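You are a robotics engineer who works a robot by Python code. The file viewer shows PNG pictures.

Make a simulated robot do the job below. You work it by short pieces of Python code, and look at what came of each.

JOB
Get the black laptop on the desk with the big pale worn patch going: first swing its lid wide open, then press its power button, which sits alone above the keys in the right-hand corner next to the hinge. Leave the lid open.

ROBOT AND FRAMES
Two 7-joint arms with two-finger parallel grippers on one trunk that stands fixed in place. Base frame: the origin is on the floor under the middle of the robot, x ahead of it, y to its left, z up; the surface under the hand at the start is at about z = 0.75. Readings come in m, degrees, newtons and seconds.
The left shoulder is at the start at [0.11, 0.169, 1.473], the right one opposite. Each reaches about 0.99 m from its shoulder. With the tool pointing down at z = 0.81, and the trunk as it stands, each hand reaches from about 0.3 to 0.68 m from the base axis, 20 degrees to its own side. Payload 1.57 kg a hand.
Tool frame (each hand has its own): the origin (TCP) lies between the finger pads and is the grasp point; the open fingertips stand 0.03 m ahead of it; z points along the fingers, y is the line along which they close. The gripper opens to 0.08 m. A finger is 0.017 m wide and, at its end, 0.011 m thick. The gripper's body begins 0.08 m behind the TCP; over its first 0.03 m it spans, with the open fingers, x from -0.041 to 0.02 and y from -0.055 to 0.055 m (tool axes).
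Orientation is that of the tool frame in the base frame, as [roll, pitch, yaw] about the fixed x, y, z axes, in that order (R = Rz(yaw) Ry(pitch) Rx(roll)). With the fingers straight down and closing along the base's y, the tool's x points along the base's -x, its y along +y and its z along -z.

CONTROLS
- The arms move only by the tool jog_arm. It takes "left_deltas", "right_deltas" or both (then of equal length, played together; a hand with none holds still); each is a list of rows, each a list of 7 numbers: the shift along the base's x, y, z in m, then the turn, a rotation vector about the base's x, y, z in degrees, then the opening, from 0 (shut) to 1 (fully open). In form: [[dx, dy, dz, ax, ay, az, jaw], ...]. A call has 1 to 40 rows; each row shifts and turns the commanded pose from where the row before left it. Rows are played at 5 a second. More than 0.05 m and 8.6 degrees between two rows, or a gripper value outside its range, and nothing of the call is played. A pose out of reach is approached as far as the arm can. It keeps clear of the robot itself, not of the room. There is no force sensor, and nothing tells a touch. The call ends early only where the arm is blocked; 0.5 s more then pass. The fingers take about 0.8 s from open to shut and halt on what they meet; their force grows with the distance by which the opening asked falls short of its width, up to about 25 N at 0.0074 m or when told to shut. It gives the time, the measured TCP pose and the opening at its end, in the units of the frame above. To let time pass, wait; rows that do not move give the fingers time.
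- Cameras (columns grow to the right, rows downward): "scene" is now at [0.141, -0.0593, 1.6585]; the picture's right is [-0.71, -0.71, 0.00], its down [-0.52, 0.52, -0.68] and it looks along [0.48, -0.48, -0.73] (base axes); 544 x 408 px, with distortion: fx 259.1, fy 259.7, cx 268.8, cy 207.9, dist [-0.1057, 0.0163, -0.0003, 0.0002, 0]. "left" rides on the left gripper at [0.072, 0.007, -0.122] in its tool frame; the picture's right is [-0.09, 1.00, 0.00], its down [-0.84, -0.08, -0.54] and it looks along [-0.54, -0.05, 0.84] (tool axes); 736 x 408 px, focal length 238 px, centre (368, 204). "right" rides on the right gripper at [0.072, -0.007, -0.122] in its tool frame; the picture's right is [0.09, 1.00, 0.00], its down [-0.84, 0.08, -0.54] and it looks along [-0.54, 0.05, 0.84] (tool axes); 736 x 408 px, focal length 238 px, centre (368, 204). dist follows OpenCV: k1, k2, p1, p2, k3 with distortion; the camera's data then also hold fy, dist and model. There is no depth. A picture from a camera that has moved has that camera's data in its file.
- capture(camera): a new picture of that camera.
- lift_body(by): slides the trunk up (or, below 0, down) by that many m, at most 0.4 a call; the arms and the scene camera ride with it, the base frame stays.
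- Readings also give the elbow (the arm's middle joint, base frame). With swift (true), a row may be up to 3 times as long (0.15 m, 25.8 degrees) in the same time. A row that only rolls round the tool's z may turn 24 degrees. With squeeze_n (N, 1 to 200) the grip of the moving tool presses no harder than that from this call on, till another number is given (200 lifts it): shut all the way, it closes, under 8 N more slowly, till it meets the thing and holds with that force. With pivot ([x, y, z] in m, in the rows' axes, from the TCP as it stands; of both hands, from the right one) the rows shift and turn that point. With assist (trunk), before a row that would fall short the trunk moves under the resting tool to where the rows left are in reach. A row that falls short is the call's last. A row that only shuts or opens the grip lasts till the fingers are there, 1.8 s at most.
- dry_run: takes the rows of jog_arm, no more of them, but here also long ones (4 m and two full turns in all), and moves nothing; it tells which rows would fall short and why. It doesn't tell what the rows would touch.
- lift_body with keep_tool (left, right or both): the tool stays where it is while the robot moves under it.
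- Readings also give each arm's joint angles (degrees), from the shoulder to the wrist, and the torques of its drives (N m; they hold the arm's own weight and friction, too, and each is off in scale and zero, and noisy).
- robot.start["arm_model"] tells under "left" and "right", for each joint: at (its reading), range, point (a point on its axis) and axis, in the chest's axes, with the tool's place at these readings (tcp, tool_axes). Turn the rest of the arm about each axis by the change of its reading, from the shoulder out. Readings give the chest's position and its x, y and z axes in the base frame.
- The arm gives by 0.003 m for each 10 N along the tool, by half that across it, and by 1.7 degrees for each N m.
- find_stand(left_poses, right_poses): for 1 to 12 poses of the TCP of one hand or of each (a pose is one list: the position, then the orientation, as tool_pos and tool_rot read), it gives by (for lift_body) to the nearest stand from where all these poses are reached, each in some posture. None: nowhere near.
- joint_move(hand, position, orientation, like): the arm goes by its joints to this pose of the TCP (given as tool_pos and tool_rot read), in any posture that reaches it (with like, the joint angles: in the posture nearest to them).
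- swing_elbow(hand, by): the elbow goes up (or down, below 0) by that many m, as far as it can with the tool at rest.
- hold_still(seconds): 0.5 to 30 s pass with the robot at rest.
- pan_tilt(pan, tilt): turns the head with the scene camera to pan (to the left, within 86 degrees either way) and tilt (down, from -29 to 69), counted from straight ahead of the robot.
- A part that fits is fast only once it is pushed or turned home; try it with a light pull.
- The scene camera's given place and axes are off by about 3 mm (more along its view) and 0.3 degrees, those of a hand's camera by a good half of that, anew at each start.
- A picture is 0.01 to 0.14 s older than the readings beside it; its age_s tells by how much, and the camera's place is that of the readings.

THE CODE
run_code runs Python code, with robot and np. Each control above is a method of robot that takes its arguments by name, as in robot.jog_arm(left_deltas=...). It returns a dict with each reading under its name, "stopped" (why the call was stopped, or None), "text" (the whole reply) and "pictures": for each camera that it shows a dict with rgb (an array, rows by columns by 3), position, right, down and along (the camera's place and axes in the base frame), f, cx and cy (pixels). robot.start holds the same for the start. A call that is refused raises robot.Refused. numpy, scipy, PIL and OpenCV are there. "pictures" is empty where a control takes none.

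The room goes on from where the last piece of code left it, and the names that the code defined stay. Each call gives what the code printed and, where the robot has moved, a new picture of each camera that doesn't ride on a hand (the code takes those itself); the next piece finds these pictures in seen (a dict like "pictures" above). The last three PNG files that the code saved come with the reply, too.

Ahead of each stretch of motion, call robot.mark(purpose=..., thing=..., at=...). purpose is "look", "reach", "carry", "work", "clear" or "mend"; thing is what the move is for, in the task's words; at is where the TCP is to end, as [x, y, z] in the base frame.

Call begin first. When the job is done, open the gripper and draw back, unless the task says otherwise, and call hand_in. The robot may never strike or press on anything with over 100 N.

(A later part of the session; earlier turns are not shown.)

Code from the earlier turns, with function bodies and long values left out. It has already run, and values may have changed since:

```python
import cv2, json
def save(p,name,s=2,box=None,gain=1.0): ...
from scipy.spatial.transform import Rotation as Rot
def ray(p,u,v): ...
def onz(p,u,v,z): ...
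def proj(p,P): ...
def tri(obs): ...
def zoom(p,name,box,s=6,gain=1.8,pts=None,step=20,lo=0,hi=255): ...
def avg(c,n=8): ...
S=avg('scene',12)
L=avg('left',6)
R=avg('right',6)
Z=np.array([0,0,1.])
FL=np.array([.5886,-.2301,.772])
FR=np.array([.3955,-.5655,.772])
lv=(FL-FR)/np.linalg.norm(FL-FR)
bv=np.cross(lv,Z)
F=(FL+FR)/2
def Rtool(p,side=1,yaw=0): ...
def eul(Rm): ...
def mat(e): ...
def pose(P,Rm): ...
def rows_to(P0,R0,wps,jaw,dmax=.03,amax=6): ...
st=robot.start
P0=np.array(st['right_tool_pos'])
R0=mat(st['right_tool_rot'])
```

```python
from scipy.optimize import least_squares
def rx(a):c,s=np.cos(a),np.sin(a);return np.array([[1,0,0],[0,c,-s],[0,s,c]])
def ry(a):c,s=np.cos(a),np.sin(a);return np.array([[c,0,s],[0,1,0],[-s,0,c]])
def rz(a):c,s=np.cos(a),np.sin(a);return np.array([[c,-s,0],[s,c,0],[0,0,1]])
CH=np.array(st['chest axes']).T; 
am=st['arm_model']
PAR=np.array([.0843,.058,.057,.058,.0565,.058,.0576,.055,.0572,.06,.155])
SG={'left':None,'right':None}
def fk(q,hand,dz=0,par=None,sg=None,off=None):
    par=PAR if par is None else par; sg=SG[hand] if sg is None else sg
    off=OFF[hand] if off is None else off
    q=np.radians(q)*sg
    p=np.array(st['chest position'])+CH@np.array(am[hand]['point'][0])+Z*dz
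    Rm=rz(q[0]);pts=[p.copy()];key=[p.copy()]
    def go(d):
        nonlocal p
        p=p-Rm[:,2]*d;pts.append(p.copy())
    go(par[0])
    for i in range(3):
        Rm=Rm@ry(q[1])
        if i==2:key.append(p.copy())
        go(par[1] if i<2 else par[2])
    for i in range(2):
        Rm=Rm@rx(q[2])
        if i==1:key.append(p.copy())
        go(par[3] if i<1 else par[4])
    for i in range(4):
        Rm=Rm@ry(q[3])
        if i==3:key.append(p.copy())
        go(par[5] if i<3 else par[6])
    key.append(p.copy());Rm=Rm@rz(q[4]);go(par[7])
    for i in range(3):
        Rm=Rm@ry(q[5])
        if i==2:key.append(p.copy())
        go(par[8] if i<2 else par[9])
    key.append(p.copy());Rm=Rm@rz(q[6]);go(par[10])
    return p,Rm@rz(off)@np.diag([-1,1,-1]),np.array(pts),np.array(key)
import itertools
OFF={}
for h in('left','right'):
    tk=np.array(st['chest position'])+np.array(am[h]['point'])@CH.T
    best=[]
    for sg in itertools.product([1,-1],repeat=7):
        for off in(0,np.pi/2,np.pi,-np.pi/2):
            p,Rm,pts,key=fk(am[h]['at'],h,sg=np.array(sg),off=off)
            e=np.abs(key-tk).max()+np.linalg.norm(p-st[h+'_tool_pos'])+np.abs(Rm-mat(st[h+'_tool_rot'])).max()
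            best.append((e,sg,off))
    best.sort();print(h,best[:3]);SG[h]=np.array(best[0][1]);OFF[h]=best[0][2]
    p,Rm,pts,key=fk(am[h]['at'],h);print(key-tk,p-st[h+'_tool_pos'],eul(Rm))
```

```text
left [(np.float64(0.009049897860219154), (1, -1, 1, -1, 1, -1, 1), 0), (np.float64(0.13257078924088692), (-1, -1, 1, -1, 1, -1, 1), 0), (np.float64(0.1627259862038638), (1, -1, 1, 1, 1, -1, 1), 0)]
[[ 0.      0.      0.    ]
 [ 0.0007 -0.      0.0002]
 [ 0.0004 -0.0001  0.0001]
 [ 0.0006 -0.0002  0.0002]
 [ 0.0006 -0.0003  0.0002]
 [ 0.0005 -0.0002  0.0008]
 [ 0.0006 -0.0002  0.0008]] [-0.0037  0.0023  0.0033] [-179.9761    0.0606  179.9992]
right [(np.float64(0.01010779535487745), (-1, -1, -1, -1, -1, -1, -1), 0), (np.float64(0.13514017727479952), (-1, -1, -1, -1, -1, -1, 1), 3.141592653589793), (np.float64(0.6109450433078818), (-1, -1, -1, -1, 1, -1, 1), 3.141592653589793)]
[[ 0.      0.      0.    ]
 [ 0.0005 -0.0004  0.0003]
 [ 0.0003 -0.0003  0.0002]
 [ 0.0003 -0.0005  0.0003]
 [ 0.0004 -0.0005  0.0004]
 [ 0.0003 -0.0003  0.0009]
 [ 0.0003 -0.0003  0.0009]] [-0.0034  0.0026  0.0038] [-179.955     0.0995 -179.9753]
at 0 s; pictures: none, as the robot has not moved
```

```python
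RNG=np.array(am['right']['range']);W=np.array([1,3,2,4,1,3,1.])
def ik(P,Rm,hand,q0,dz=0,reg=1e-4,marg=1.0):
    lo=RNG[:,0]+marg*2/W;hi=RNG[:,1]-marg*2/W
    def f(q):
        p,Rq,_,_=fk(q,hand,dz)
        return np.r_[p-P,0.2*Rot.from_matrix(Rq@Rm.T).as_rotvec(),reg*np.radians((q-q0)*W)*10]
    r=least_squares(f,np.clip(q0,lo+1e-3,hi-1e-3),bounds=(lo,hi),x_scale=1/W,max_nfev=60)
    return r.x,np.linalg.norm(r.fun[:6])
rng=np.random.default_rng(0)
def iks(P,Rm,hand,dz,n=14):
    out=[]
    for i in range(n):
        q,e=ik(P,Rm,hand,rng.uniform(RNG[:,0],RNG[:,1])*.8,dz)
        if e<.002: out.append(q)
    return out
def margin(q): return np.min(np.minimum(q-RNG[:,0],RNG[:,1]-q)*W)
import time;t0=time.time()
for dz in(0,-.1,-.2,-.3):
  for nm,P,Rm in[('pre',F-bv*.1+Z*.06,Rtool(20,-1)),('lift',F-bv*.015+Z*.04,Rtool(20,-1)),('end',F+bv*.33+Z*.26,Rtool(20,-1)),('btn',F+bv*.22-lv*.16+Z*.025,Rtool(60,-1))]:
    s=iks(P,Rm,'right',dz,10);s.sort(key=lambda q:-margin(q))
    print(dz,nm,len(s),[ (np.round(q).tolist(),np.round(fk(q,'right',dz)[3][3],2).tolist()) for q in s[:2]])
print(time.time()-t0)
```

```text
0 pre 7 [([30.0, -11.0, 1.0, 26.0, -5.0, -0.0, -83.0], [0.04, -0.14, 0.98]), ([30.0, -11.0, 1.0, 26.0, -22.0, -0.0, -66.0], [0.04, -0.14, 0.98])]
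0 lift 8 [([35.0, -5.0, -1.0, 21.0, -97.0, 1.0, 4.0], [0.13, -0.17, 0.96]), ([30.0, -5.0, 1.0, 21.0, -9.0, -0.0, -78.0], [0.12, -0.18, 0.96])]
0 end 10 [([38.0, 17.0, -5.0, 9.0, -5.0, -7.0, -91.0], [0.41, -0.35, 1.13]), ([15.0, 18.0, 10.0, 8.0, 20.0, -6.0, -98.0], [0.41, -0.34, 1.13])]
0 btn 0 []
-0.1 pre 8 [([34.0, -13.0, 3.0, 34.0, 4.0, -8.0, -91.0], [0.04, -0.13, 0.91]), ([40.0, -14.0, -10.0, 34.0, -149.0, 11.0, 40.0], [0.08, -0.08, 0.92])]
-0.1 lift 8 [([17.0, -8.0, 16.0, 29.0, -25.0, -11.0, -31.0], [0.08, -0.25, 0.91]), ([21.0, -8.0, 11.0, 29.0, -19.0, -10.0, -47.0], [0.09, -0.23, 0.9])]
-0.1 end 10 [([24.0, 18.0, 5.0, 15.0, 7.0, -14.0, -90.0], [0.41, -0.35, 1.06]), ([15.0, 18.0, 12.0, 14.0, 15.0, -13.0, -90.0], [0.41, -0.35, 1.07])]
-0.1 btn 6 [([50.0, 21.0, -2.0, 5.0, 9.0, -18.0, -111.0], [0.36, -0.45, 1.06]), ([41.0, 21.0, 4.0, 4.0, 16.0, -18.0, -114.0], [0.37, -0.45, 1.07])]
-0.2 pre 0 []
-0.2 lift 4 [([34.0, -8.0, 12.0, 36.0, 3.0, -17.0, -69.0], [0.1, -0.23, 0.83]), ([31.0, -8.0, -12.0, 36.0, 3.0, -17.0, -116.0], [0.16, -0.14, 0.83])]
-0.2 end 7 [([21.0, 20.0, 8.0, 17.0, 10.0, -19.0, -90.0], [0.43, -0.36, 1.02]), ([19.0, 20.0, 10.0, 16.0, 12.0, -19.0, -89.0], [0.43, -0.36, 1.02])]
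-0.2 btn 9 [([35.0, 20.0, 9.0, 12.0, 19.0, -26.0, -108.0], [0.36, -0.44, 0.99]), ([36.0, 20.0, 9.0, 12.0, 19.0, -27.0, -108.0], [0.36, -0.44, 0.99])]
-0.3 pre 0 []
-0.3 lift 0 []
-0.3 end 8 [([26.0, 24.0, 4.0, 17.0, 5.0, -23.0, -91.0], [0.45, -0.37, 0.99]), ([24.0, 24.0, 6.0, 17.0, 7.0, -23.0, -91.0], [0.45, -0.37, 0.99])]
-0.3 btn 6 [([18.0, 23.0, 22.0, 11.0, 27.0, -30.0, -110.0], [0.37, -0.44, 0.96]), ([59.0, 22.0, -9.0, 15.0, -0.0, -32.0, -104.0], [0.37, -0.45, 0.94])]
15.564870119094849
at 0 s; pictures: none, as the robot has not moved
```

```python
for p in(15,20,25,30,35,45):
  for yaw in(0,15):
    o=[]
    for back,up in((.10,.06),(.06,.06),(.03,.04),(.01,.04)):
        o.append(robot.find_stand(right_poses=[pose(F-bv*back+Z*up,Rtool(p,-1,yaw))])['by'])
    print(p,yaw,o)
```

```text
15 0 [0.0, 0.0, -0.1, -0.1]
15 15 [0.0, 0.0, -0.1, -0.1]
20 0 [0.0, 0.0, -0.1, -0.1]
20 15 [0.0, 0.0, -0.1, -0.1]
25 0 [0.0, 0.0, 0.0, 0.0]
25 15 [0.0, 0.0, 0.0, -0.1]
30 0 [0.0, 0.0, 0.0, 0.0]
30 15 [0.0, 0.0, 0.0, 0.0]
35 0 [0.0, 0.0, 0.0, 0.0]
35 15 [0.0, 0.0, 0.0, 0.0]
45 0 [0.0, 0.0, 0.0, 0.0]
45 15 [0.0, 0.0, 0.0, 0.0]
at 0 s; pictures: scene
```

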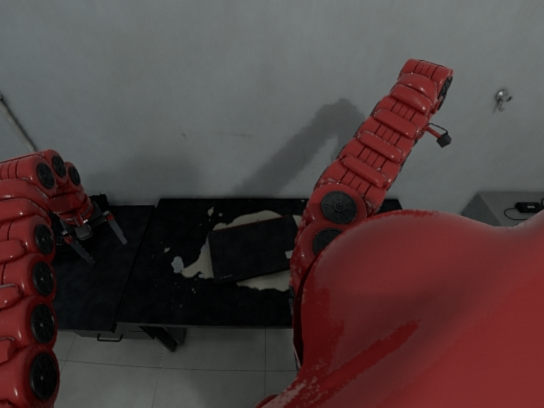

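```python
Ppre=F-bv*.085+Z*.058; Rpre=Rtool(25,-1)
robot.mark(purpose='reach',thing='laptop lid',at=Ppre.tolist())
st1=robot.lift_body(by=-0.1);print(st1['text'])
cur=st1
def cp(h='right'): return np.array(cur[h+'_tool_pos']),mat(cur[h+'_tool_rot'])
DZ=cur['chest position'][2]-st['chest position'][2]
q0=np.array(cur['right_joint angles'])
q1,e=ik(Ppre,Rpre,'right',np.array([34,-10,3,31,4,-10,-91.]),DZ);print(q1,e)
def jpath(q0,q1,Pe,Re,n,hand='right'):
    P0,R0=cp(hand);pa,Ra,_,_=fk(q0,hand,DZ);pb,Rb,_,_=fk(q1,hand,DZ)
    out=[]
    for s in np.linspace(0,1,n+1)[1:]:
        s=0.5*s+0.5*(3*s*s-2*s**3)
        p,Rm,pts,key=fk(q0+(q1-q0)*s,hand,DZ)
        out.append((p+(P0-pa)*(1-s)+(Pe-pb)*s,Rm))
    out[-1]=(Pe,Re);return out
wps=jpath(q0,q1,Ppre,Rpre,20)
for p,Rm in wps:print(p,Rm[:,2])
rows=rows_to(*cp(),wps,1,.049,8.5);print(len(rows))
print(robot.dry_run(right_deltas=rows)['text'])
```

```text
t: 1.9
left_tool_pos: [0.6949, -0.0217, 1.0283]
left_tool_rot: [179.9, -0.2, -180.0]
left_opening: 0.08
left_joint angles: [-2.2, 33.7, -10.7, 0.8, 4.1, -34.5, 24.2]
left_joint torques: [-0.39, 13.76, 0.02, 5.06, -0.04, 0.05, -0.01]
left_elbow: [0.5124, 0.0599, 1.2875]
right_tool_pos: [0.292, -0.7134, 1.1045]
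right_tool_rot: [179.9, -0.1, -179.9]
right_opening: 0.0799
right_joint angles: [36.6, 35.8, 22.4, 3.7, -13.6, -38.9, -86.2]
right_joint torques: [-0.22, 11.23, -3.69, 3.04, 0.03, 0.04, 0.09]
right_elbow: [0.2748, -0.5214, 1.3272]
trunk travel left (down, up): [-0.687, 0.203]
chest position: [0.0038, -0.0019, 1.2887]
chest axes: [[1.0, 0.0, -0.0027], [0.0, 1.0, 0.0016], [0.0027, -0.0016, 1.0]]
head pan, tilt: [-45.2, 47.0]
[ 33.4502 -12.2562   2.3387  34.4558   3.8014 -11.9796 -89.9855] 3.029147463534937e-06
[ 0.2942 -0.7274  1.094 ] [-0.0386 -0.0601 -0.9974]
[ 0.2986 -0.7433  1.0811] [-0.0818 -0.1343 -0.9876]
[ 0.3062 -0.7593  1.066 ] [-0.1228 -0.2191 -0.9679]
[ 0.3179 -0.7738  1.0484] [-0.1541 -0.3108 -0.9379]
[ 0.3345 -0.7846  1.0276] [-0.1679 -0.4045 -0.899 ]
[ 0.3557 -0.7895  1.0031] [-0.158  -0.4944 -0.8548]
[ 0.3806 -0.7863  0.9747] [-0.1209 -0.5736 -0.8101]
[ 0.4073 -0.7734  0.9428] [-0.0572 -0.6359 -0.7696]
[ 0.4334 -0.75    0.9086] [ 0.0288 -0.6763 -0.7361]
[ 0.4564 -0.7165  0.8745] [ 0.1299 -0.6923 -0.7098]
[ 0.4742 -0.6746  0.8431] [ 0.2376 -0.6851 -0.6886]
[ 0.4854 -0.627   0.8168] [ 0.3439 -0.6589 -0.669 ]
[ 0.4898 -0.5771  0.7977] [ 0.4427 -0.6204 -0.6474]
[ 0.4879 -0.5283  0.7865] [ 0.5298 -0.5772 -0.6214]
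[ 0.4808 -0.4834  0.7832] [ 0.6034 -0.5361 -0.5903]
[ 0.47   -0.4444  0.7865] [ 0.663  -0.5019 -0.5554]
[ 0.4569 -0.4123  0.7948] [ 0.7095 -0.477  -0.5187]
[ 0.4432 -0.3872  0.8061] [ 0.7442 -0.4616 -0.4828]
[ 0.4299 -0.3685  0.8184] [ 0.7689 -0.4542 -0.4501]
[ 0.4184 -0.3554  0.83  ] [ 0.7854 -0.4522 -0.4226]
25
right hand would fall short: row 25 (row 25: the arm would meet the robot's body; short by 0.022 m and 2.0 degrees; another posture of the arm reaches the last pose; with assist the robot looks for a place from which the rows are in reach)
at 2 s; pictures: scene
```

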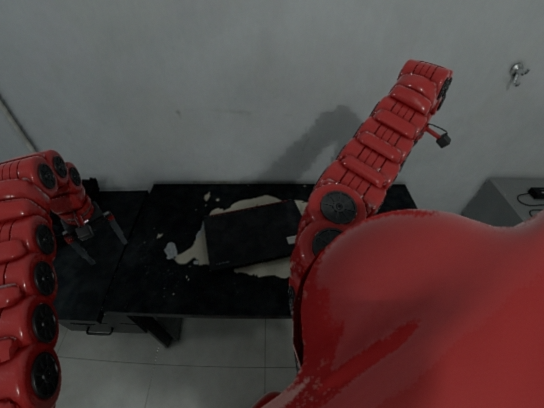

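```python
from scipy.spatial.transform import Slerp
def bez(P0,R0,Pc,P1,R1,n,rp=1.0):
    sl=Slerp([0,1],Rot.from_matrix([R0,R1]));out=[]
    for s in np.linspace(0,1,n+1)[1:]:
        s=0.5*s+0.5*(3*s*s-2*s**3)
        out.append(((1-s)**2*P0+2*s*(1-s)*Pc+s*s*P1,sl(min(1,1-(1-s)**rp)).as_matrix()))
    return out
P0,R0=cp()
for pit,yaw,back in((25,0,.07),(25,10,.07),(30,0,.07),(30,10,.07)):
  for Pc in(np.array([.39,-.62,.93]),np.array([.42,-.5,.93])):
    Ppre=F-bv*back+Z*.06; Rpre=Rtool(pit,-1,yaw)
    wps=bez(P0,R0,Pc,Ppre,Rpre,18)
    rows=rows_to(P0,R0,wps,1,.049,8.5)
    print(pit,yaw,Pc,len(rows),robot.dry_run(right_deltas=rows)['text'])
```

```text
25 0 [ 0.39 -0.62  0.93] 18 right hand would fall short: row 4, 5, 6, 7, 8, 9, 10, 11, 12, 13, 14, 15, 16, 17, 18 (row 4: joint 3, 6 at its end (1 is at the shoulder); short by 0.024 m and 5.0 degrees; another posture of the arm reaches the last pose; with assist the robot looks for a place from which the rows are in reach)
25 0 [ 0.42 -0.5   0.93] 18 right hand would fall short: row 3, 4, 5, 6, 7, 8, 9, 10, 11, 12, 13, 14, 15, 16, 17, 18 (row 3: joint 3, 6 at its end (1 is at the shoulder); short by 0.019 m and 3.0 degrees; another posture of the arm reaches the last pose; with assist the robot looks for a place from which the rows are in reach)
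25 10 [ 0.39 -0.62  0.93] 18 right hand would fall short: row 4, 5, 6, 7, 8, 9, 10, 11, 12, 13, 14, 15, 16, 17, 18 (row 4: joint 3, 6 at its end (1 is at the shoulder); short by 0.024 m and 5.0 degrees; another posture of the arm reaches the last pose; with assist the robot looks for a place from which the rows are in reach)
25 10 [ 0.42 -0.5   0.93] 18 right hand would fall short: row 3, 4, 5, 6, 7, 8, 9, 10, 11, 12, 13, 14, 15, 16, 17, 18 (row 3: joint 3, 6 at its end (1 is at the shoulder); short by 0.019 m and 3.0 degrees; another posture of the arm reaches the last pose; with assist the robot looks for a place from which the rows are in reach)
30 0 [ 0.39 -0.62  0.93] 18 right hand would fall short: row 4, 5, 6, 7, 8, 9, 10, 11, 12, 13, 14, 15, 16, 17, 18 (row 4: joint 3, 6 at its end (1 is at the shoulder); short by 0.023 m and 4.0 degrees; another posture of the arm reaches the last pose; with assist the robot looks for a place from which the rows are in reach)
30 0 [ 0.42 -0.5   0.93] 18 right hand would fall short: row 3, 4, 5, 6, 7, 8, 9, 10, 11, 12, 13, 14, 15, 16, 17, 18 (row 3: joint 3, 6 at its end (1 is at the shoulder); short by 0.018 m and 3.0 degrees; another posture of the arm reaches the last pose; with assist the robot looks for a place from which the rows are in reach)
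30 10 [ 0.39 -0.62  0.93] 18 right hand would fall short: row 4, 5, 6, 7, 8, 9, 10, 11, 12, 13, 14, 15, 16, 17, 18 (row 4: joint 3, 6 at its end (1 is at the shoulder); short by 0.023 m and 5.0 degrees; another posture of the arm reaches the last pose; with assist the robot looks for a place from which the rows are in reach)
30 10 [ 0.42 -0.5   0.93] 18 right hand would fall short: row 3, 4, 5, 6, 7, 8, 9, 10, 11, 12, 13, 14, 15, 16, 17, 18 (row 3: joint 3, 6 at its end (1 is at the shoulder); short by 0.018 m and 3.0 degrees; another posture of the arm reaches the last pose; with assist the robot looks for a place from which the rows are in reach)
at 2 s; pictures: scene
```

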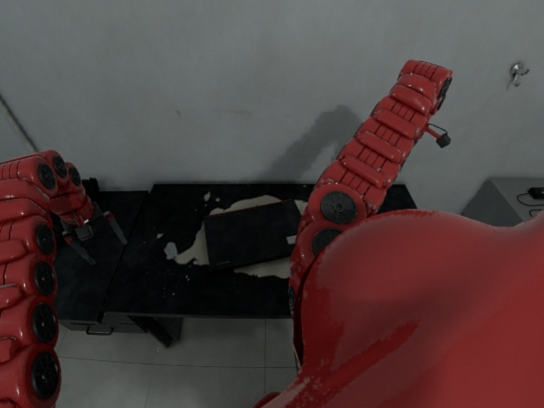

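```python
def optpath(q0,q1,n=12,hand='right',floor=None,wq=.02):
    Q=np.linspace(q0,q1,n+1)
    mg=np.minimum(np.linspace(0,n,n+1)[1:-1]*3,9)[:,None]/W
    lo=(RNG[:,0]+mg).ravel();hi=(RNG[:,1]-mg).ravel()
    from scipy.sparse import lil_matrix
    def f(x):
        Q=np.vstack([q0,x.reshape(-1,7),q1]);o=[fk(q,hand,DZ) for q in Q]
        P=np.array([a[0] for a in o]);A=np.array([a[1].ravel() for a in o])
        r=[np.diff(P,axis=0).ravel(),.12*np.diff(A,axis=0).ravel(),wq*np.radians(np.diff(Q,axis=0)*W).ravel()*3]
        r.append(np.array([3*max(0,floor(p)-p[2]) for p in P]))
        return np.concatenate(r)
    r=least_squares(f,np.clip(Q[1:-1].ravel(),lo+.01,hi-.01),bounds=(lo,hi),x_scale=np.tile(1/W,n-1),max_nfev=25)
    return np.vstack([q0,r.x.reshape(-1,7),q1])
Ppre=F-bv*.07+Z*.06; Rpre=Rtool(25,-1)
q1,e=ik(Ppre,Rpre,'right',np.array([20,-10,14,32,-20,-12,-45.]),DZ);print(q1,e,fk(q1,'right',DZ)[3][3])
Q=optpath(q0,q1,10,floor=lambda p:min(.9,.82+np.linalg.norm((p-Ppre)[:2])*.6))
from scipy.interpolate import CubicSpline
def qrows(Q,Pe,Re,n,hand='right'):
    P0,R0=cp(hand);pa=fk(Q[0],hand,DZ)[0];pb=fk(Q[-1],hand,DZ)[0]
    cs=CubicSpline(np.linspace(0,1,len(Q)),Q);out=[]
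    for s in np.linspace(0,1,n+1)[1:]:
        s=0.5*s+0.5*(3*s*s-2*s**3)
        p,Rm,_,_=fk(cs(s),hand,DZ);out.append((p+(P0-pa)*(1-s)+(Pe-pb)*s,Rm))
    out[-1]=(Pe,Re);return out
print(np.round(Q))
wps=qrows(Q,Ppre,Rpre,19)
for p,Rm in wps:print(p,Rm[:,2])
rows=rows_to(*cp(),wps,1,.049,8.5);print(len(rows))
print(robot.dry_run(right_deltas=rows)['text'])
```

```text
[ 28.8876 -11.3623  17.4885  34.1698  -9.2894 -13.3759 -47.74  ] 7.985817071760632e-06 [ 0.0434 -0.226   0.9295]
[[ 37.  36.  22.   4. -14. -39. -86.]
 [ 26.  30.  29.   8.   2. -38. -87.]
 [ 23.  23.  33.  12.  26. -37. -81.]
 [ 32.  16.  31.  19.  47. -36. -67.]
 [ 42.  12.  29.  25.  52. -34. -58.]
 [ 48.   7.  27.  30.  49. -31. -53.]
 [ 51.   3.  25.  33.  41. -27. -52.]
 [ 50.  -1.  24.  35.  30. -23. -52.]
 [ 45.  -6.  22.  35.  16. -18. -52.]
 [ 38.  -9.  20.  35.   4. -16. -51.]
 [ 29. -11.  17.  34.  -9. -13. -48.]]
[ 0.3001 -0.7201  1.0973] [ 0.0188 -0.0552 -0.9983]
[ 0.3154 -0.721   1.0786] [ 0.0423 -0.0991 -0.9942]
[ 0.3344 -0.718   1.0528] [ 0.0693 -0.1398 -0.9878]
[ 0.3525 -0.7165  1.0298] [ 0.0992 -0.196  -0.9756]
[ 0.3689 -0.7176  1.0152] [ 0.1355 -0.2725 -0.9526]
[ 0.3847 -0.7062  0.9962] [ 0.1832 -0.3283 -0.9266]
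[ 0.3972 -0.6808  0.9745] [ 0.2346 -0.3634 -0.9016]
[ 0.4075 -0.6571  0.9613] [ 0.2909 -0.4175 -0.8608]
[ 0.4168 -0.6293  0.9463] [ 0.3594 -0.464  -0.8097]
[ 0.4252 -0.5985  0.931 ] [ 0.4339 -0.4993 -0.75  ]
[ 0.4322 -0.5676  0.9177] [ 0.5056 -0.5263 -0.6837]
[ 0.4378 -0.536   0.9057] [ 0.5717 -0.5411 -0.6167]
[ 0.4433 -0.505   0.8945] [ 0.6362 -0.5446 -0.5466]
[ 0.4467 -0.4744  0.8826] [ 0.6908 -0.5364 -0.4849]
[ 0.4452 -0.4453  0.8698] [ 0.7226 -0.5217 -0.4535]
[ 0.4411 -0.4199  0.8576] [ 0.7391 -0.5071 -0.4433]
[ 0.4369 -0.3982  0.8473] [ 0.7521 -0.4921 -0.4385]
[ 0.4336 -0.3794  0.8388] [ 0.7673 -0.4741 -0.4318]
[ 0.4314 -0.3629  0.832 ] [ 0.7854 -0.4522 -0.4226]
19
every row is in reach
at 2 s; pictures: scene
```

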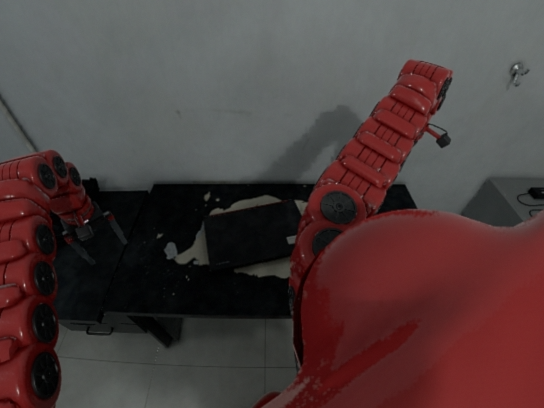

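```python
robot.mark(purpose='reach',thing='laptop lid',at=Ppre.tolist())
def show(r):
    print({k:r[k] for k in('stopped','t','right_tool_pos','right_tool_rot','right_opening','right_joint angles','right_joint torques','right_elbow','chest position')})
cur=robot.jog_arm(right_deltas=rows);show(cur)
R1=avg('right',5)
zoom(R1,'r.png',(0,0,736,408),2,1.6,step=50)
```

```text
{'stopped': None, 't': 7.2, 'right_tool_pos': [0.4293, -0.3632, 0.8321], 'right_tool_rot': [-114.8, 0.0, -119.8], 'right_opening': 0.0799, 'right_joint angles': [29.8, -11.6, 20.8, 34.5, -10.5, -13.5, -40.8], 'right_joint torques': [-0.21, 2.56, 1.06, 3.4, -0.95, 0.73, 0.06], 'right_elbow': [0.0405, -0.2354, 0.9353], 'chest position': [0.0034, 0.0001, 1.2874]}
at 7 s; pictures: scene, r.png
```

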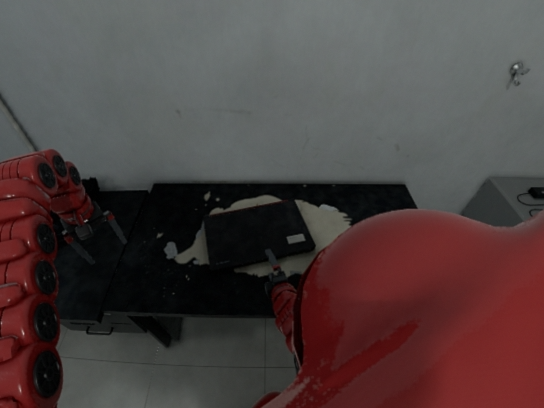

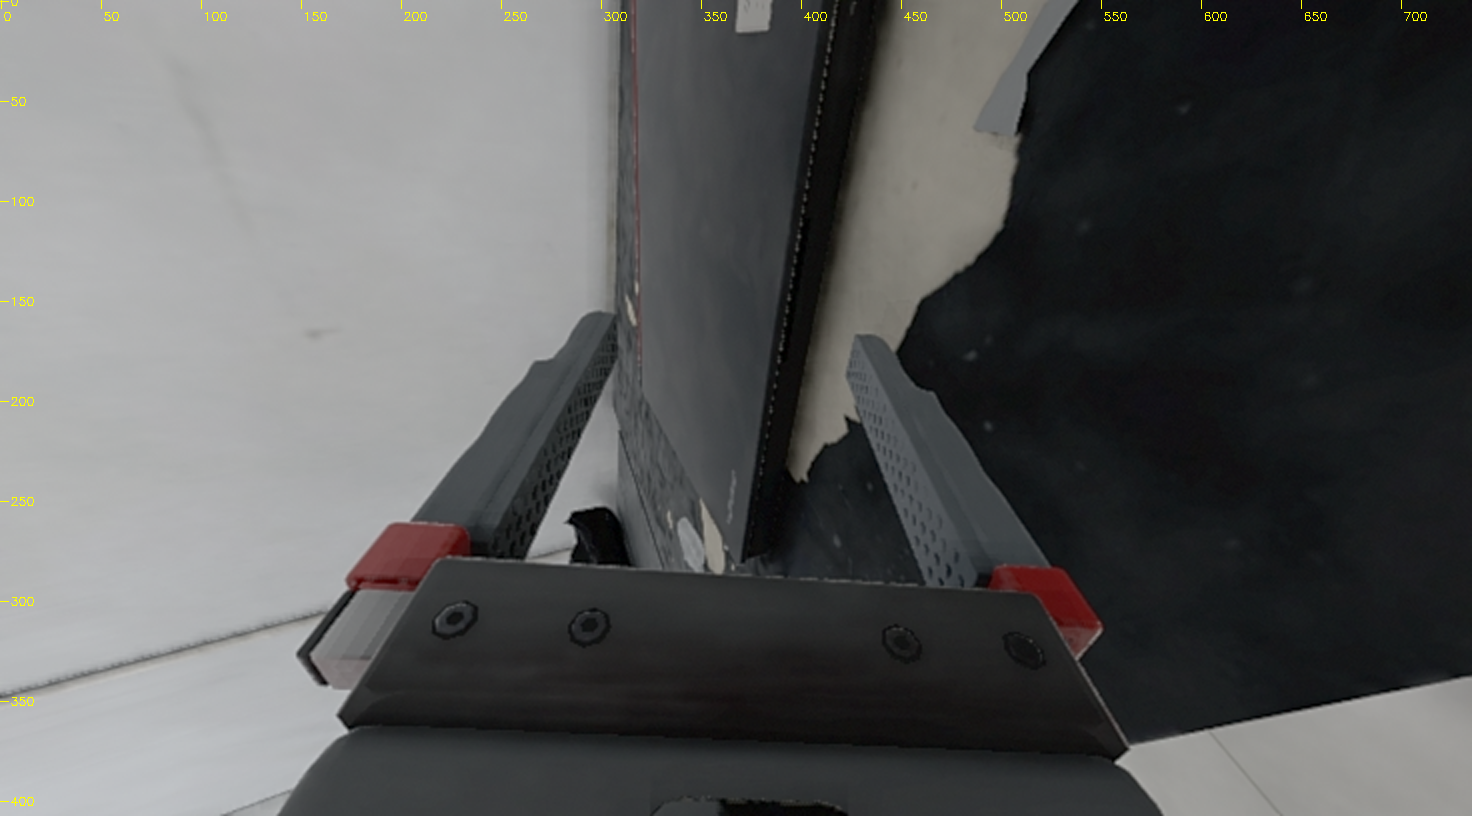

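```python
R1=avg('right',16);S1=avg('scene',10)
zoom(R1,'r.png',(380,0,460,130),10,1.3,hi=60,step=10)
zoom(R1,'r2.png',(345,160,425,290),10,1.3,hi=60,step=10)
zoom(S1,'s.png',(190,185,330,290),10,1.5,hi=110,step=10)
print({k:v for k,v in R1.items() if k!='rgb'})
g=R1['rgb'].mean(2)
for v in(5,30,60,100,140,200,250):
    u0=int(402-v*.145);print(v,u0,np.round(g[v,u0:u0+42]).astype(int).tolist())
```

```text
{'position': array([ 0.2985, -0.3713,  0.8892]), 'right': array([-0.4087,  0.129 , -0.9035]), 'down': array([-0.0349,  0.987 ,  0.1566]), 'along': array([ 0.912 ,  0.0956, -0.3989]), 'f': 237.9, 'cx': 368.0, 'cy': 204.0, 'age_s': 0.035}
5 401 [24, 24, 23, 22, 22, 21, 21, 21, 20, 13, 6, 6, 6, 6, 5, 12, 35, 10, 1, 3, 3, 3, 3, 4, 15, 13, 4, 3, 3, 2, 2, 2, 2, 2, 1, 1, 3, 4, 3, 4, 4, 6]
30 397 [22, 21, 21, 21, 20, 21, 21, 22, 22, 16, 7, 6, 5, 4, 3, 11, 34, 10, 1, 3, 4, 4, 4, 5, 5, 4, 3, 4, 4, 3, 2, 2, 2, 2, 3, 3, 3, 3, 4, 7, 12, 17]
60 393 [21, 20, 20, 19, 18, 18, 18, 17, 17, 10, 7, 5, 5, 4, 5, 13, 2, 1, 2, 2, 3, 3, 3, 3, 3, 3, 3, 2, 3, 2, 2, 1, 1, 6, 5, 6, 7, 12, 21, 28, 32, 36]
100 387 [25, 24, 24, 25, 25, 24, 23, 23, 23, 14, 6, 5, 4, 3, 5, 17, 3, 2, 3, 2, 2, 3, 3, 2, 2, 2, 2, 2, 2, 2, 2, 4, 8, 9, 12, 17, 23, 29, 33, 36, 40, 43]
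140 381 [26, 26, 25, 24, 23, 24, 26, 27, 29, 19, 10, 6, 5, 7, 15, 3, 0, 0, 1, 2, 3, 3, 2, 2, 2, 2, 2, 2, 2, 2, 8, 9, 10, 15, 22, 29, 33, 36, 40, 42, 45, 49]
200 373 [26, 27, 26, 26, 27, 27, 27, 27, 22, 8, 4, 3, 4, 5, 2, 2, 2, 2, 2, 3, 2, 2, 2, 2, 2, 2, 15, 18, 20, 25, 30, 36, 40, 44, 49, 55, 61, 65, 68, 70, 72, 74]
250 365 [62, 51, 33, 31, 32, 32, 31, 32, 34, 18, 2, 2, 2, 2, 1, 2, 2, 2, 2, 2, 1, 1, 1, 1, 2, 1, 1, 1, 1, 1, 2, 3, 3, 3, 3, 3, 4, 5, 6, 8, 8, 8]
at 7 s; pictures: r.png, r2.png, s.png
```

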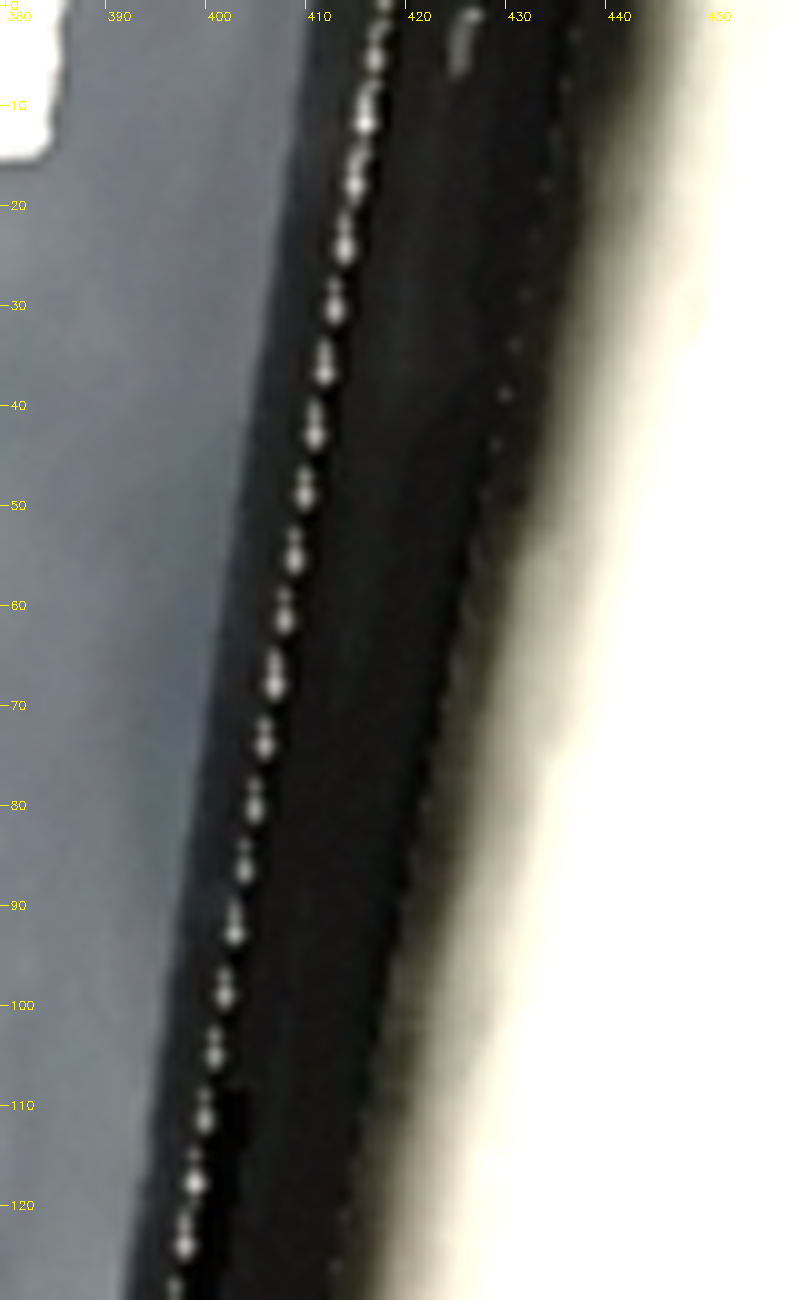

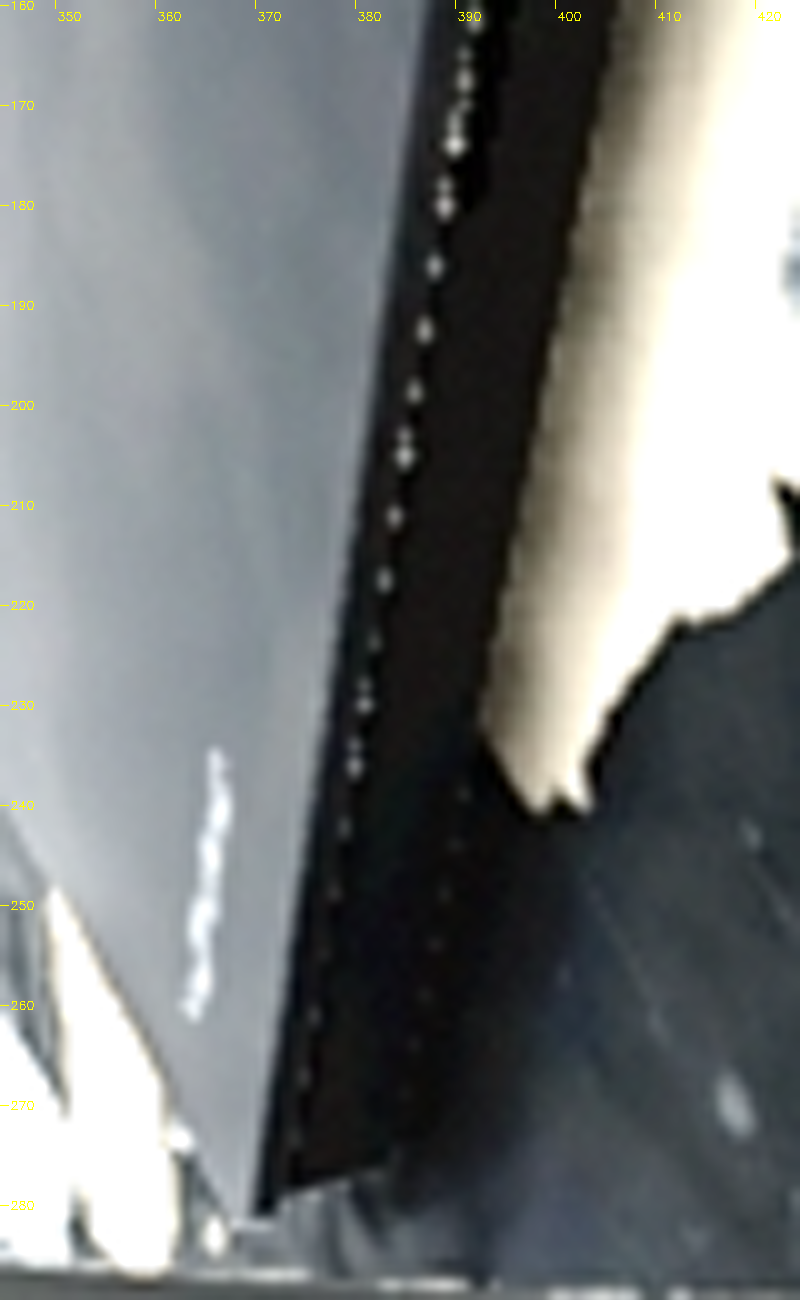

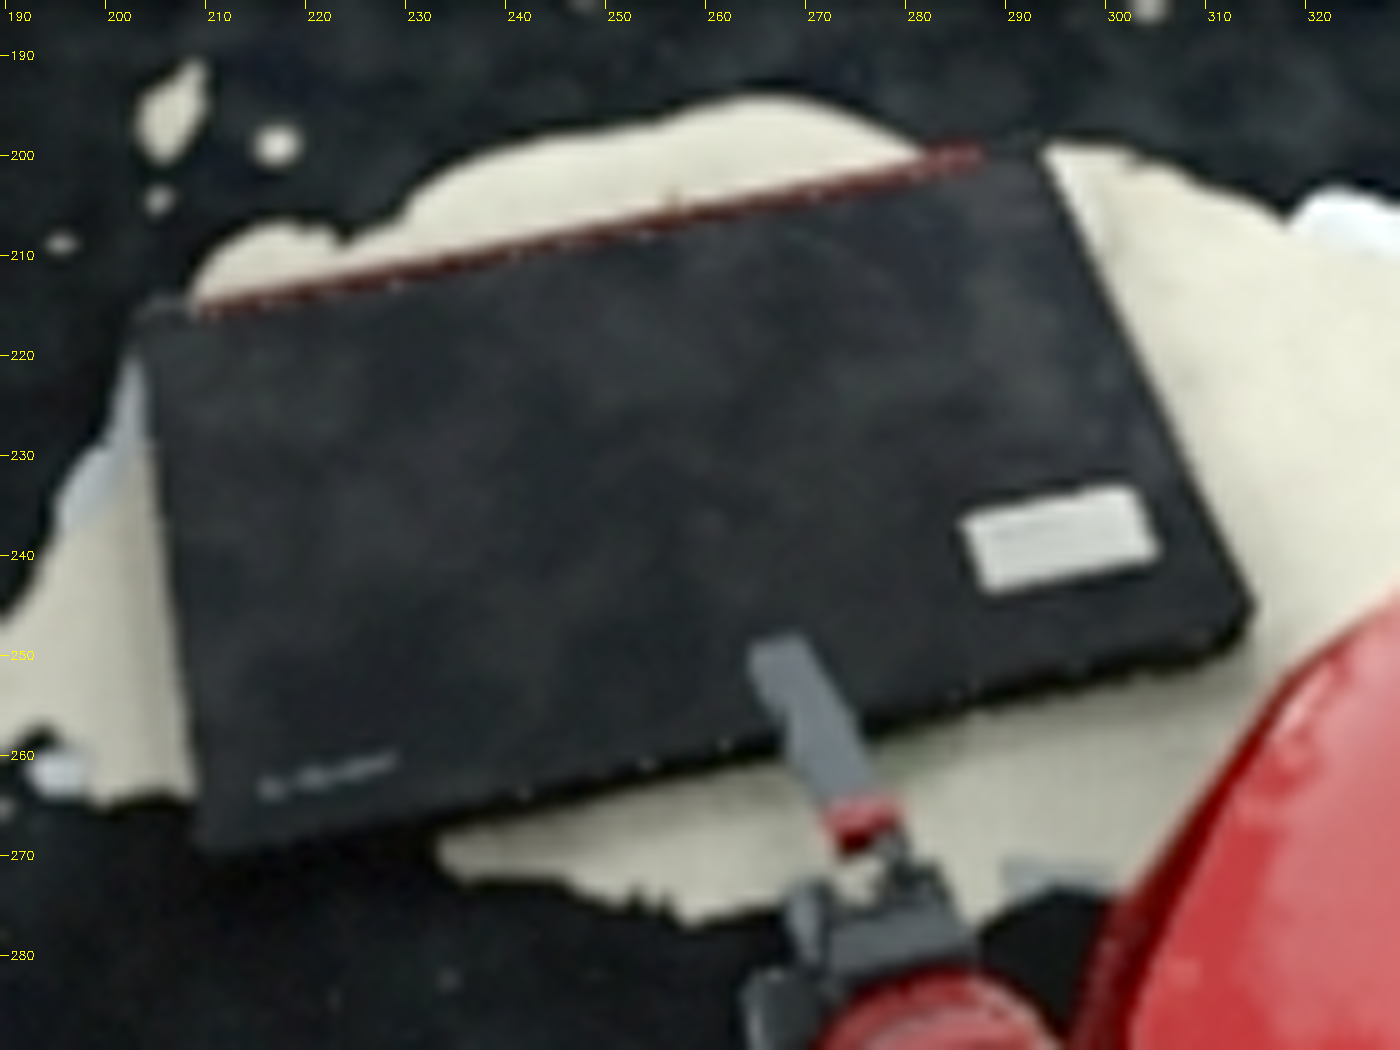

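```python
def lap(P):
    d=np.atleast_2d(P)-F; return np.c_[d@bv,d@lv,np.atleast_2d(P)[:,2]].squeeze()
def W3(b,l,z): return np.array([F[0],F[1],0])+bv*b+lv*l+Z*z
def onl(p,u,v,l):
    o,d=ray(p,u,v);return o+d*((l-(o-F)@lv)/(d@lv))
def onb(p,u,v,b):
    o,d=ray(p,u,v);return o+d*((b-(o-F)@bv)/(d@bv))
print('cam',lap(R1['position']))
# common features
for nm,obs in [('stickerFL',[(S1,288.3,243.8),(R1,383.5,15.6)]),
 ('logoL',[(R1,363.5,261.5),(L,216.8,48),(R,513.5,221)]),('logoR',[(R1,366,234.5),(L,187,33.5),(R,503.5,214.3)]),
 ('logoL',[(R1,363.5,261.5),(L,216.8,48)]),('logoR',[(R1,366,234.5),(L,187,33.5)]),
 ('logoL',[(R1,363.5,261.5),(R,513.5,221)]),('logoR',[(R1,366,234.5),(R,503.5,214.3)]),
 ('greytip',[(R1,487,64),(R,475,150)]),('paletip',[(R1,403,240.5),(R,504.5,201.5),(L,193,19)]),('notch',[(R1,422,208),(R,501,182.5)])]:
    X,e=tri(obs);print(nm,lap(X),e)
# edges in R1
top=[];hl=[]
for v in range(2,275,4):
    u0=int(410.5-v*.146);seg=g[v,u0-4:u0+5];hi_=seg[:2].mean();lo_=seg[-3:].min()
    top.append((v,u0-4+np.sum(np.clip((seg-lo_)/(hi_-lo_),0,1)[:7])-.5))
top=np.array(top);ct=np.polyfit(top[:,0],top[:,1],1);print(ct)
for v in(10,60,110,145,180,230,275):
    ut=np.polyval(ct,v);uh=417.8-v*.1603;ub=437.3-v*.1925
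    print(v,'top',lap(onz(R1,ut,v,.772)),' b=0:',lap(onb(R1,ut,v,0))[1:],lap(onb(R1,uh,v,0))[2],lap(onb(R1,ub,v,0))[2])
print('notch',lap(onb(R1,404.3,109,0)),lap(onb(R1,392.5,179,0)))
zoom(R1,'r.png',(370,95,430,195),10,1.0,hi=10,step=10)
zoom(R1,'r2.png',(405,150,500,240),10,1.3,hi=160,step=10)
```

```text
cam [-0.181  -0.0736  0.8892]
stickerFL [ 0.0349 -0.0966  0.7773] [array([ 0.6, -0.2]), array([0.4, 3.5])]
logoL [0.0215 0.1667 0.7759] [array([ 1.2, -0.5]), array([-0.5, -0.1]), array([0.4, 0.5])]
logoR [0.0221 0.1208 0.7767] [array([1. , 0.6]), array([-0.9,  0.7]), array([0.2, 0. ])]
logoL [0.0215 0.1678 0.7772] [array([0.2, 0.3]), array([-0.3,  0.2])]
logoR [0.0218 0.1211 0.7771] [array([0.8, 0.9]), array([-0.9,  0.5])]
logoL [0.0203 0.1641 0.7778] [array([ 0.5, -0.9]), array([0.5, 0.2])]
logoR [0.0222 0.1193 0.7781] [array([ 0.1, -0.2]), array([0.1, 0.1])]
greytip [-0.0574 -0.0746  0.7496] [array([ 1.7, -1.3]), array([0.1, 0.4])]
paletip [-0.0025  0.1149  0.7444] [array([-3.4, -2.3]), array([-0.4, -0.3]), array([ 2.3, -1.8])]
notch [-0.0369  0.0474  0.7545] [array([-1.1,  1.3]), array([-0.5, -0.4])]
[ -0.1464 410.7322]
10 top [ 0.0071 -0.1013  0.772 ]  b=0: [-0.1002  0.7764] 0.770747905358474 0.7543950066990593
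60 top [ 0.0071 -0.0703  0.772 ]  b=0: [-0.0704  0.7765] 0.7708709207060884 0.7544409617028512
110 top [ 0.0072 -0.0326  0.772 ]  b=0: [-0.0342  0.7765] 0.771020329612378 0.7544967956488741
145 top [ 0.0073 -0.001   0.772 ]  b=0: [-0.0038  0.7766] 0.7711455380293046 0.754543602012836
180 top [0.0074 0.0362 0.772 ]  b=0: [0.0319 0.7766] 0.7712928747240544 0.7545986993674875
230 top [0.0076 0.1026 0.772 ]  b=0: [0.0956 0.7767] 0.7715550513809245 0.7546967921255199
275 top [0.0078 0.1815 0.772 ]  b=0: [0.171  0.7768] 0.7718654624573581 0.7548130151477788
notch [-0.    -0.035  0.767] [0.     0.032  0.7673]
at 7 s; pictures: r.png, r2.png
```

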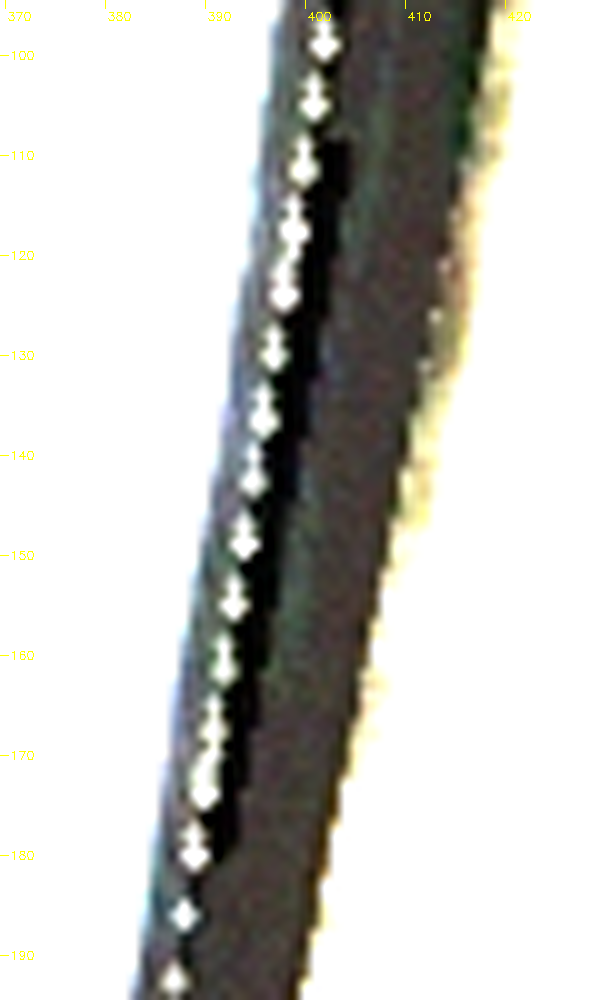

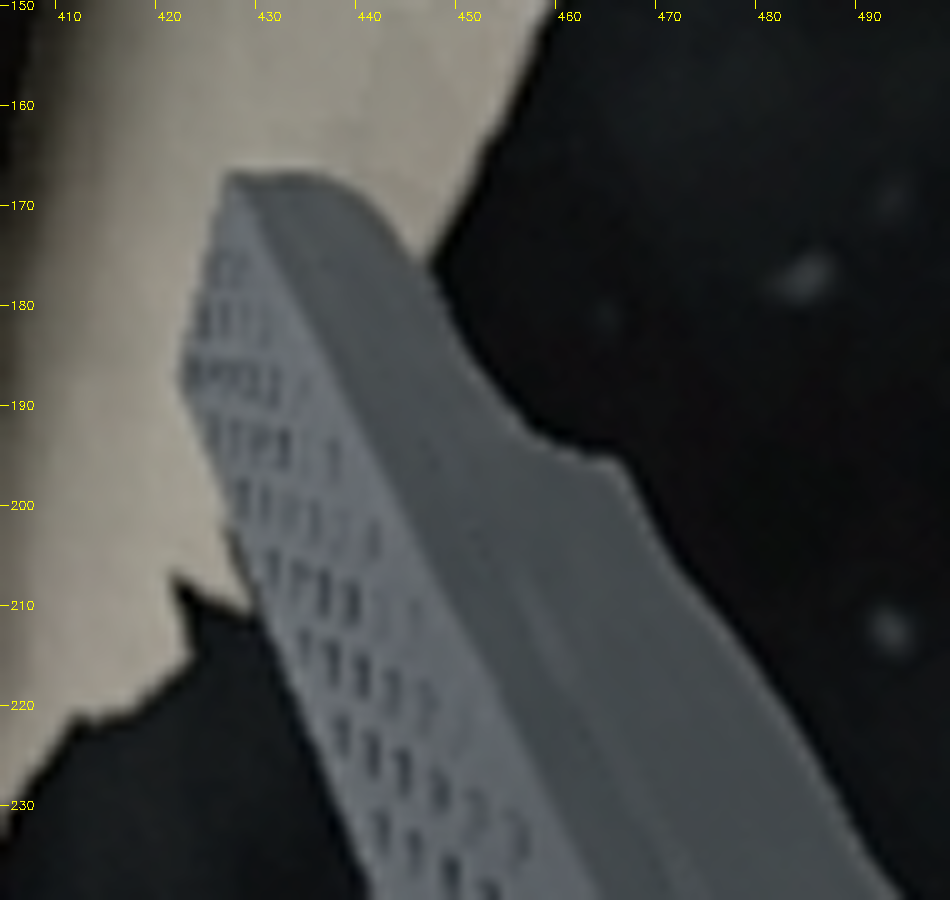

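```python
P,Rm=cp()
for sy in(1,-1):
  for sx in(1,-1):
    print(sy,sx,proj(R1,P+Rm@np.array([sx*.0085,sy*.04,.03])),proj(R1,P+Rm@np.array([sx*.0085,sy*.051,.03])))
def intool(p,u,v,axis,val,P,Rm):
    o,d=ray(p,u,v);o=Rm.T@(o-P);d=Rm.T@d;return o+d*(val-o[axis])/d[axis]
print(Rm.T@(R1['position']-P))
for uv in[(427.3,166.7),(422.3,188),(435,166.8),(441,170),(446,176),(457,192),(466,196),(494,239)]:
    print(uv,intool(R1,*uv,0,.0085,P,Rm),intool(R1,*uv,1,.04,P,Rm))
zoom(R1,'r.png',(245,140,335,230),10,1.3,hi=160,step=10)
L1=avg('left',6)
zoom(L1,'l.png',(0,0,368,204),4,1.6,hi=160,step=20)
# edges of the lid seen from above in the first pictures
def edge_pts(p,a,b,n=30,w=5):
    gg=cv2.GaussianBlur(p['rgb'].mean(2).astype(np.float32),(0,0),.5);a=np.array(a,float);b=np.array(b,float)
    t=(b-a)/np.linalg.norm(b-a);nn=np.array([-t[1],t[0]]);ss=np.arange(-w,w+.01,.1);out=[]
    for s in np.linspace(0,1,n):
        c=a+(b-a)*s;xy=(c+ss[:,None]*nn).astype(np.float32)
        pr=cv2.remap(gg,xy[:,0][None],xy[:,1][None],cv2.INTER_CUBIC)[0]
        gr=np.abs(np.gradient(cv2.GaussianBlur(pr[None],(0,0),3)[0]));out.append(c+ss[np.argmax(gr)]*nn)
    return np.array(out)
for nm,p,a,b in[('R',R,(435,150.5),(500,200)),('L',L,(155,2),(188,18.5)),('S1',S1,(238,266.5),(262,261))]:
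    e=edge_pts(p,a,b,w=3)
    for z in(.777,.753):
        X=np.array([lap(onz(p,*uv,z)) for uv in e]);print(nm,z,X.mean(0),np.polyfit(X[:,1],X[:,0],1))
```

```text
1 1 [[425.1163 167.0046]] [[440.6146 168.3291]]
1 -1 [[420.025  188.3634]] [[434.7331 189.5519]]
-1 1 [[309.2215 157.0996]] [[292.8349 155.6992]]
-1 -1 [[310.2004 179.4889]] [[294.6949 178.2359]]
[ 0.072  -0.0059 -0.1233]
(427.3, 166.7) [0.0085 0.0417 0.0308] [0.0108 0.04   0.0253]
(422.3, 188) [ 0.0085  0.0318 -0.0017] [-0.0054  0.04    0.0248]
(435, 166.8) [0.0085 0.0475 0.0318] [0.0174 0.04   0.0102]
(441, 170) [0.0085 0.0505 0.0271] [ 0.0203  0.04   -0.0009]
(446, 176) [0.0085 0.0514 0.0178] [ 0.0211  0.04   -0.0102]
(457, 192) [ 0.0085  0.052  -0.0032] [ 0.0216  0.04   -0.028 ]
(466, 196) [ 0.0085  0.0559 -0.0072] [ 0.0248  0.04   -0.037 ]
(494, 239) [ 0.0085  0.0553 -0.0441] [ 0.0244  0.04   -0.0638]
R 0.777 [-0.0014 -0.0528  0.777 ] [ 0.003  -0.0013]
R 0.753 [ 0.0018 -0.0369  0.753 ] [0.003  0.0019]
L 0.777 [-0.0022  0.0996  0.777 ] [-0.009  -0.0013]
L 0.753 [0.0017 0.0845 0.753 ] [-0.009   0.0025]
S1 0.777 [-0.0144  0.0589  0.777 ] [-0.0188 -0.0132]
S1 0.753 [-0.0002  0.0571  0.753 ] [-0.0188  0.0009]
at 7 s; pictures: r.png, l.png
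```

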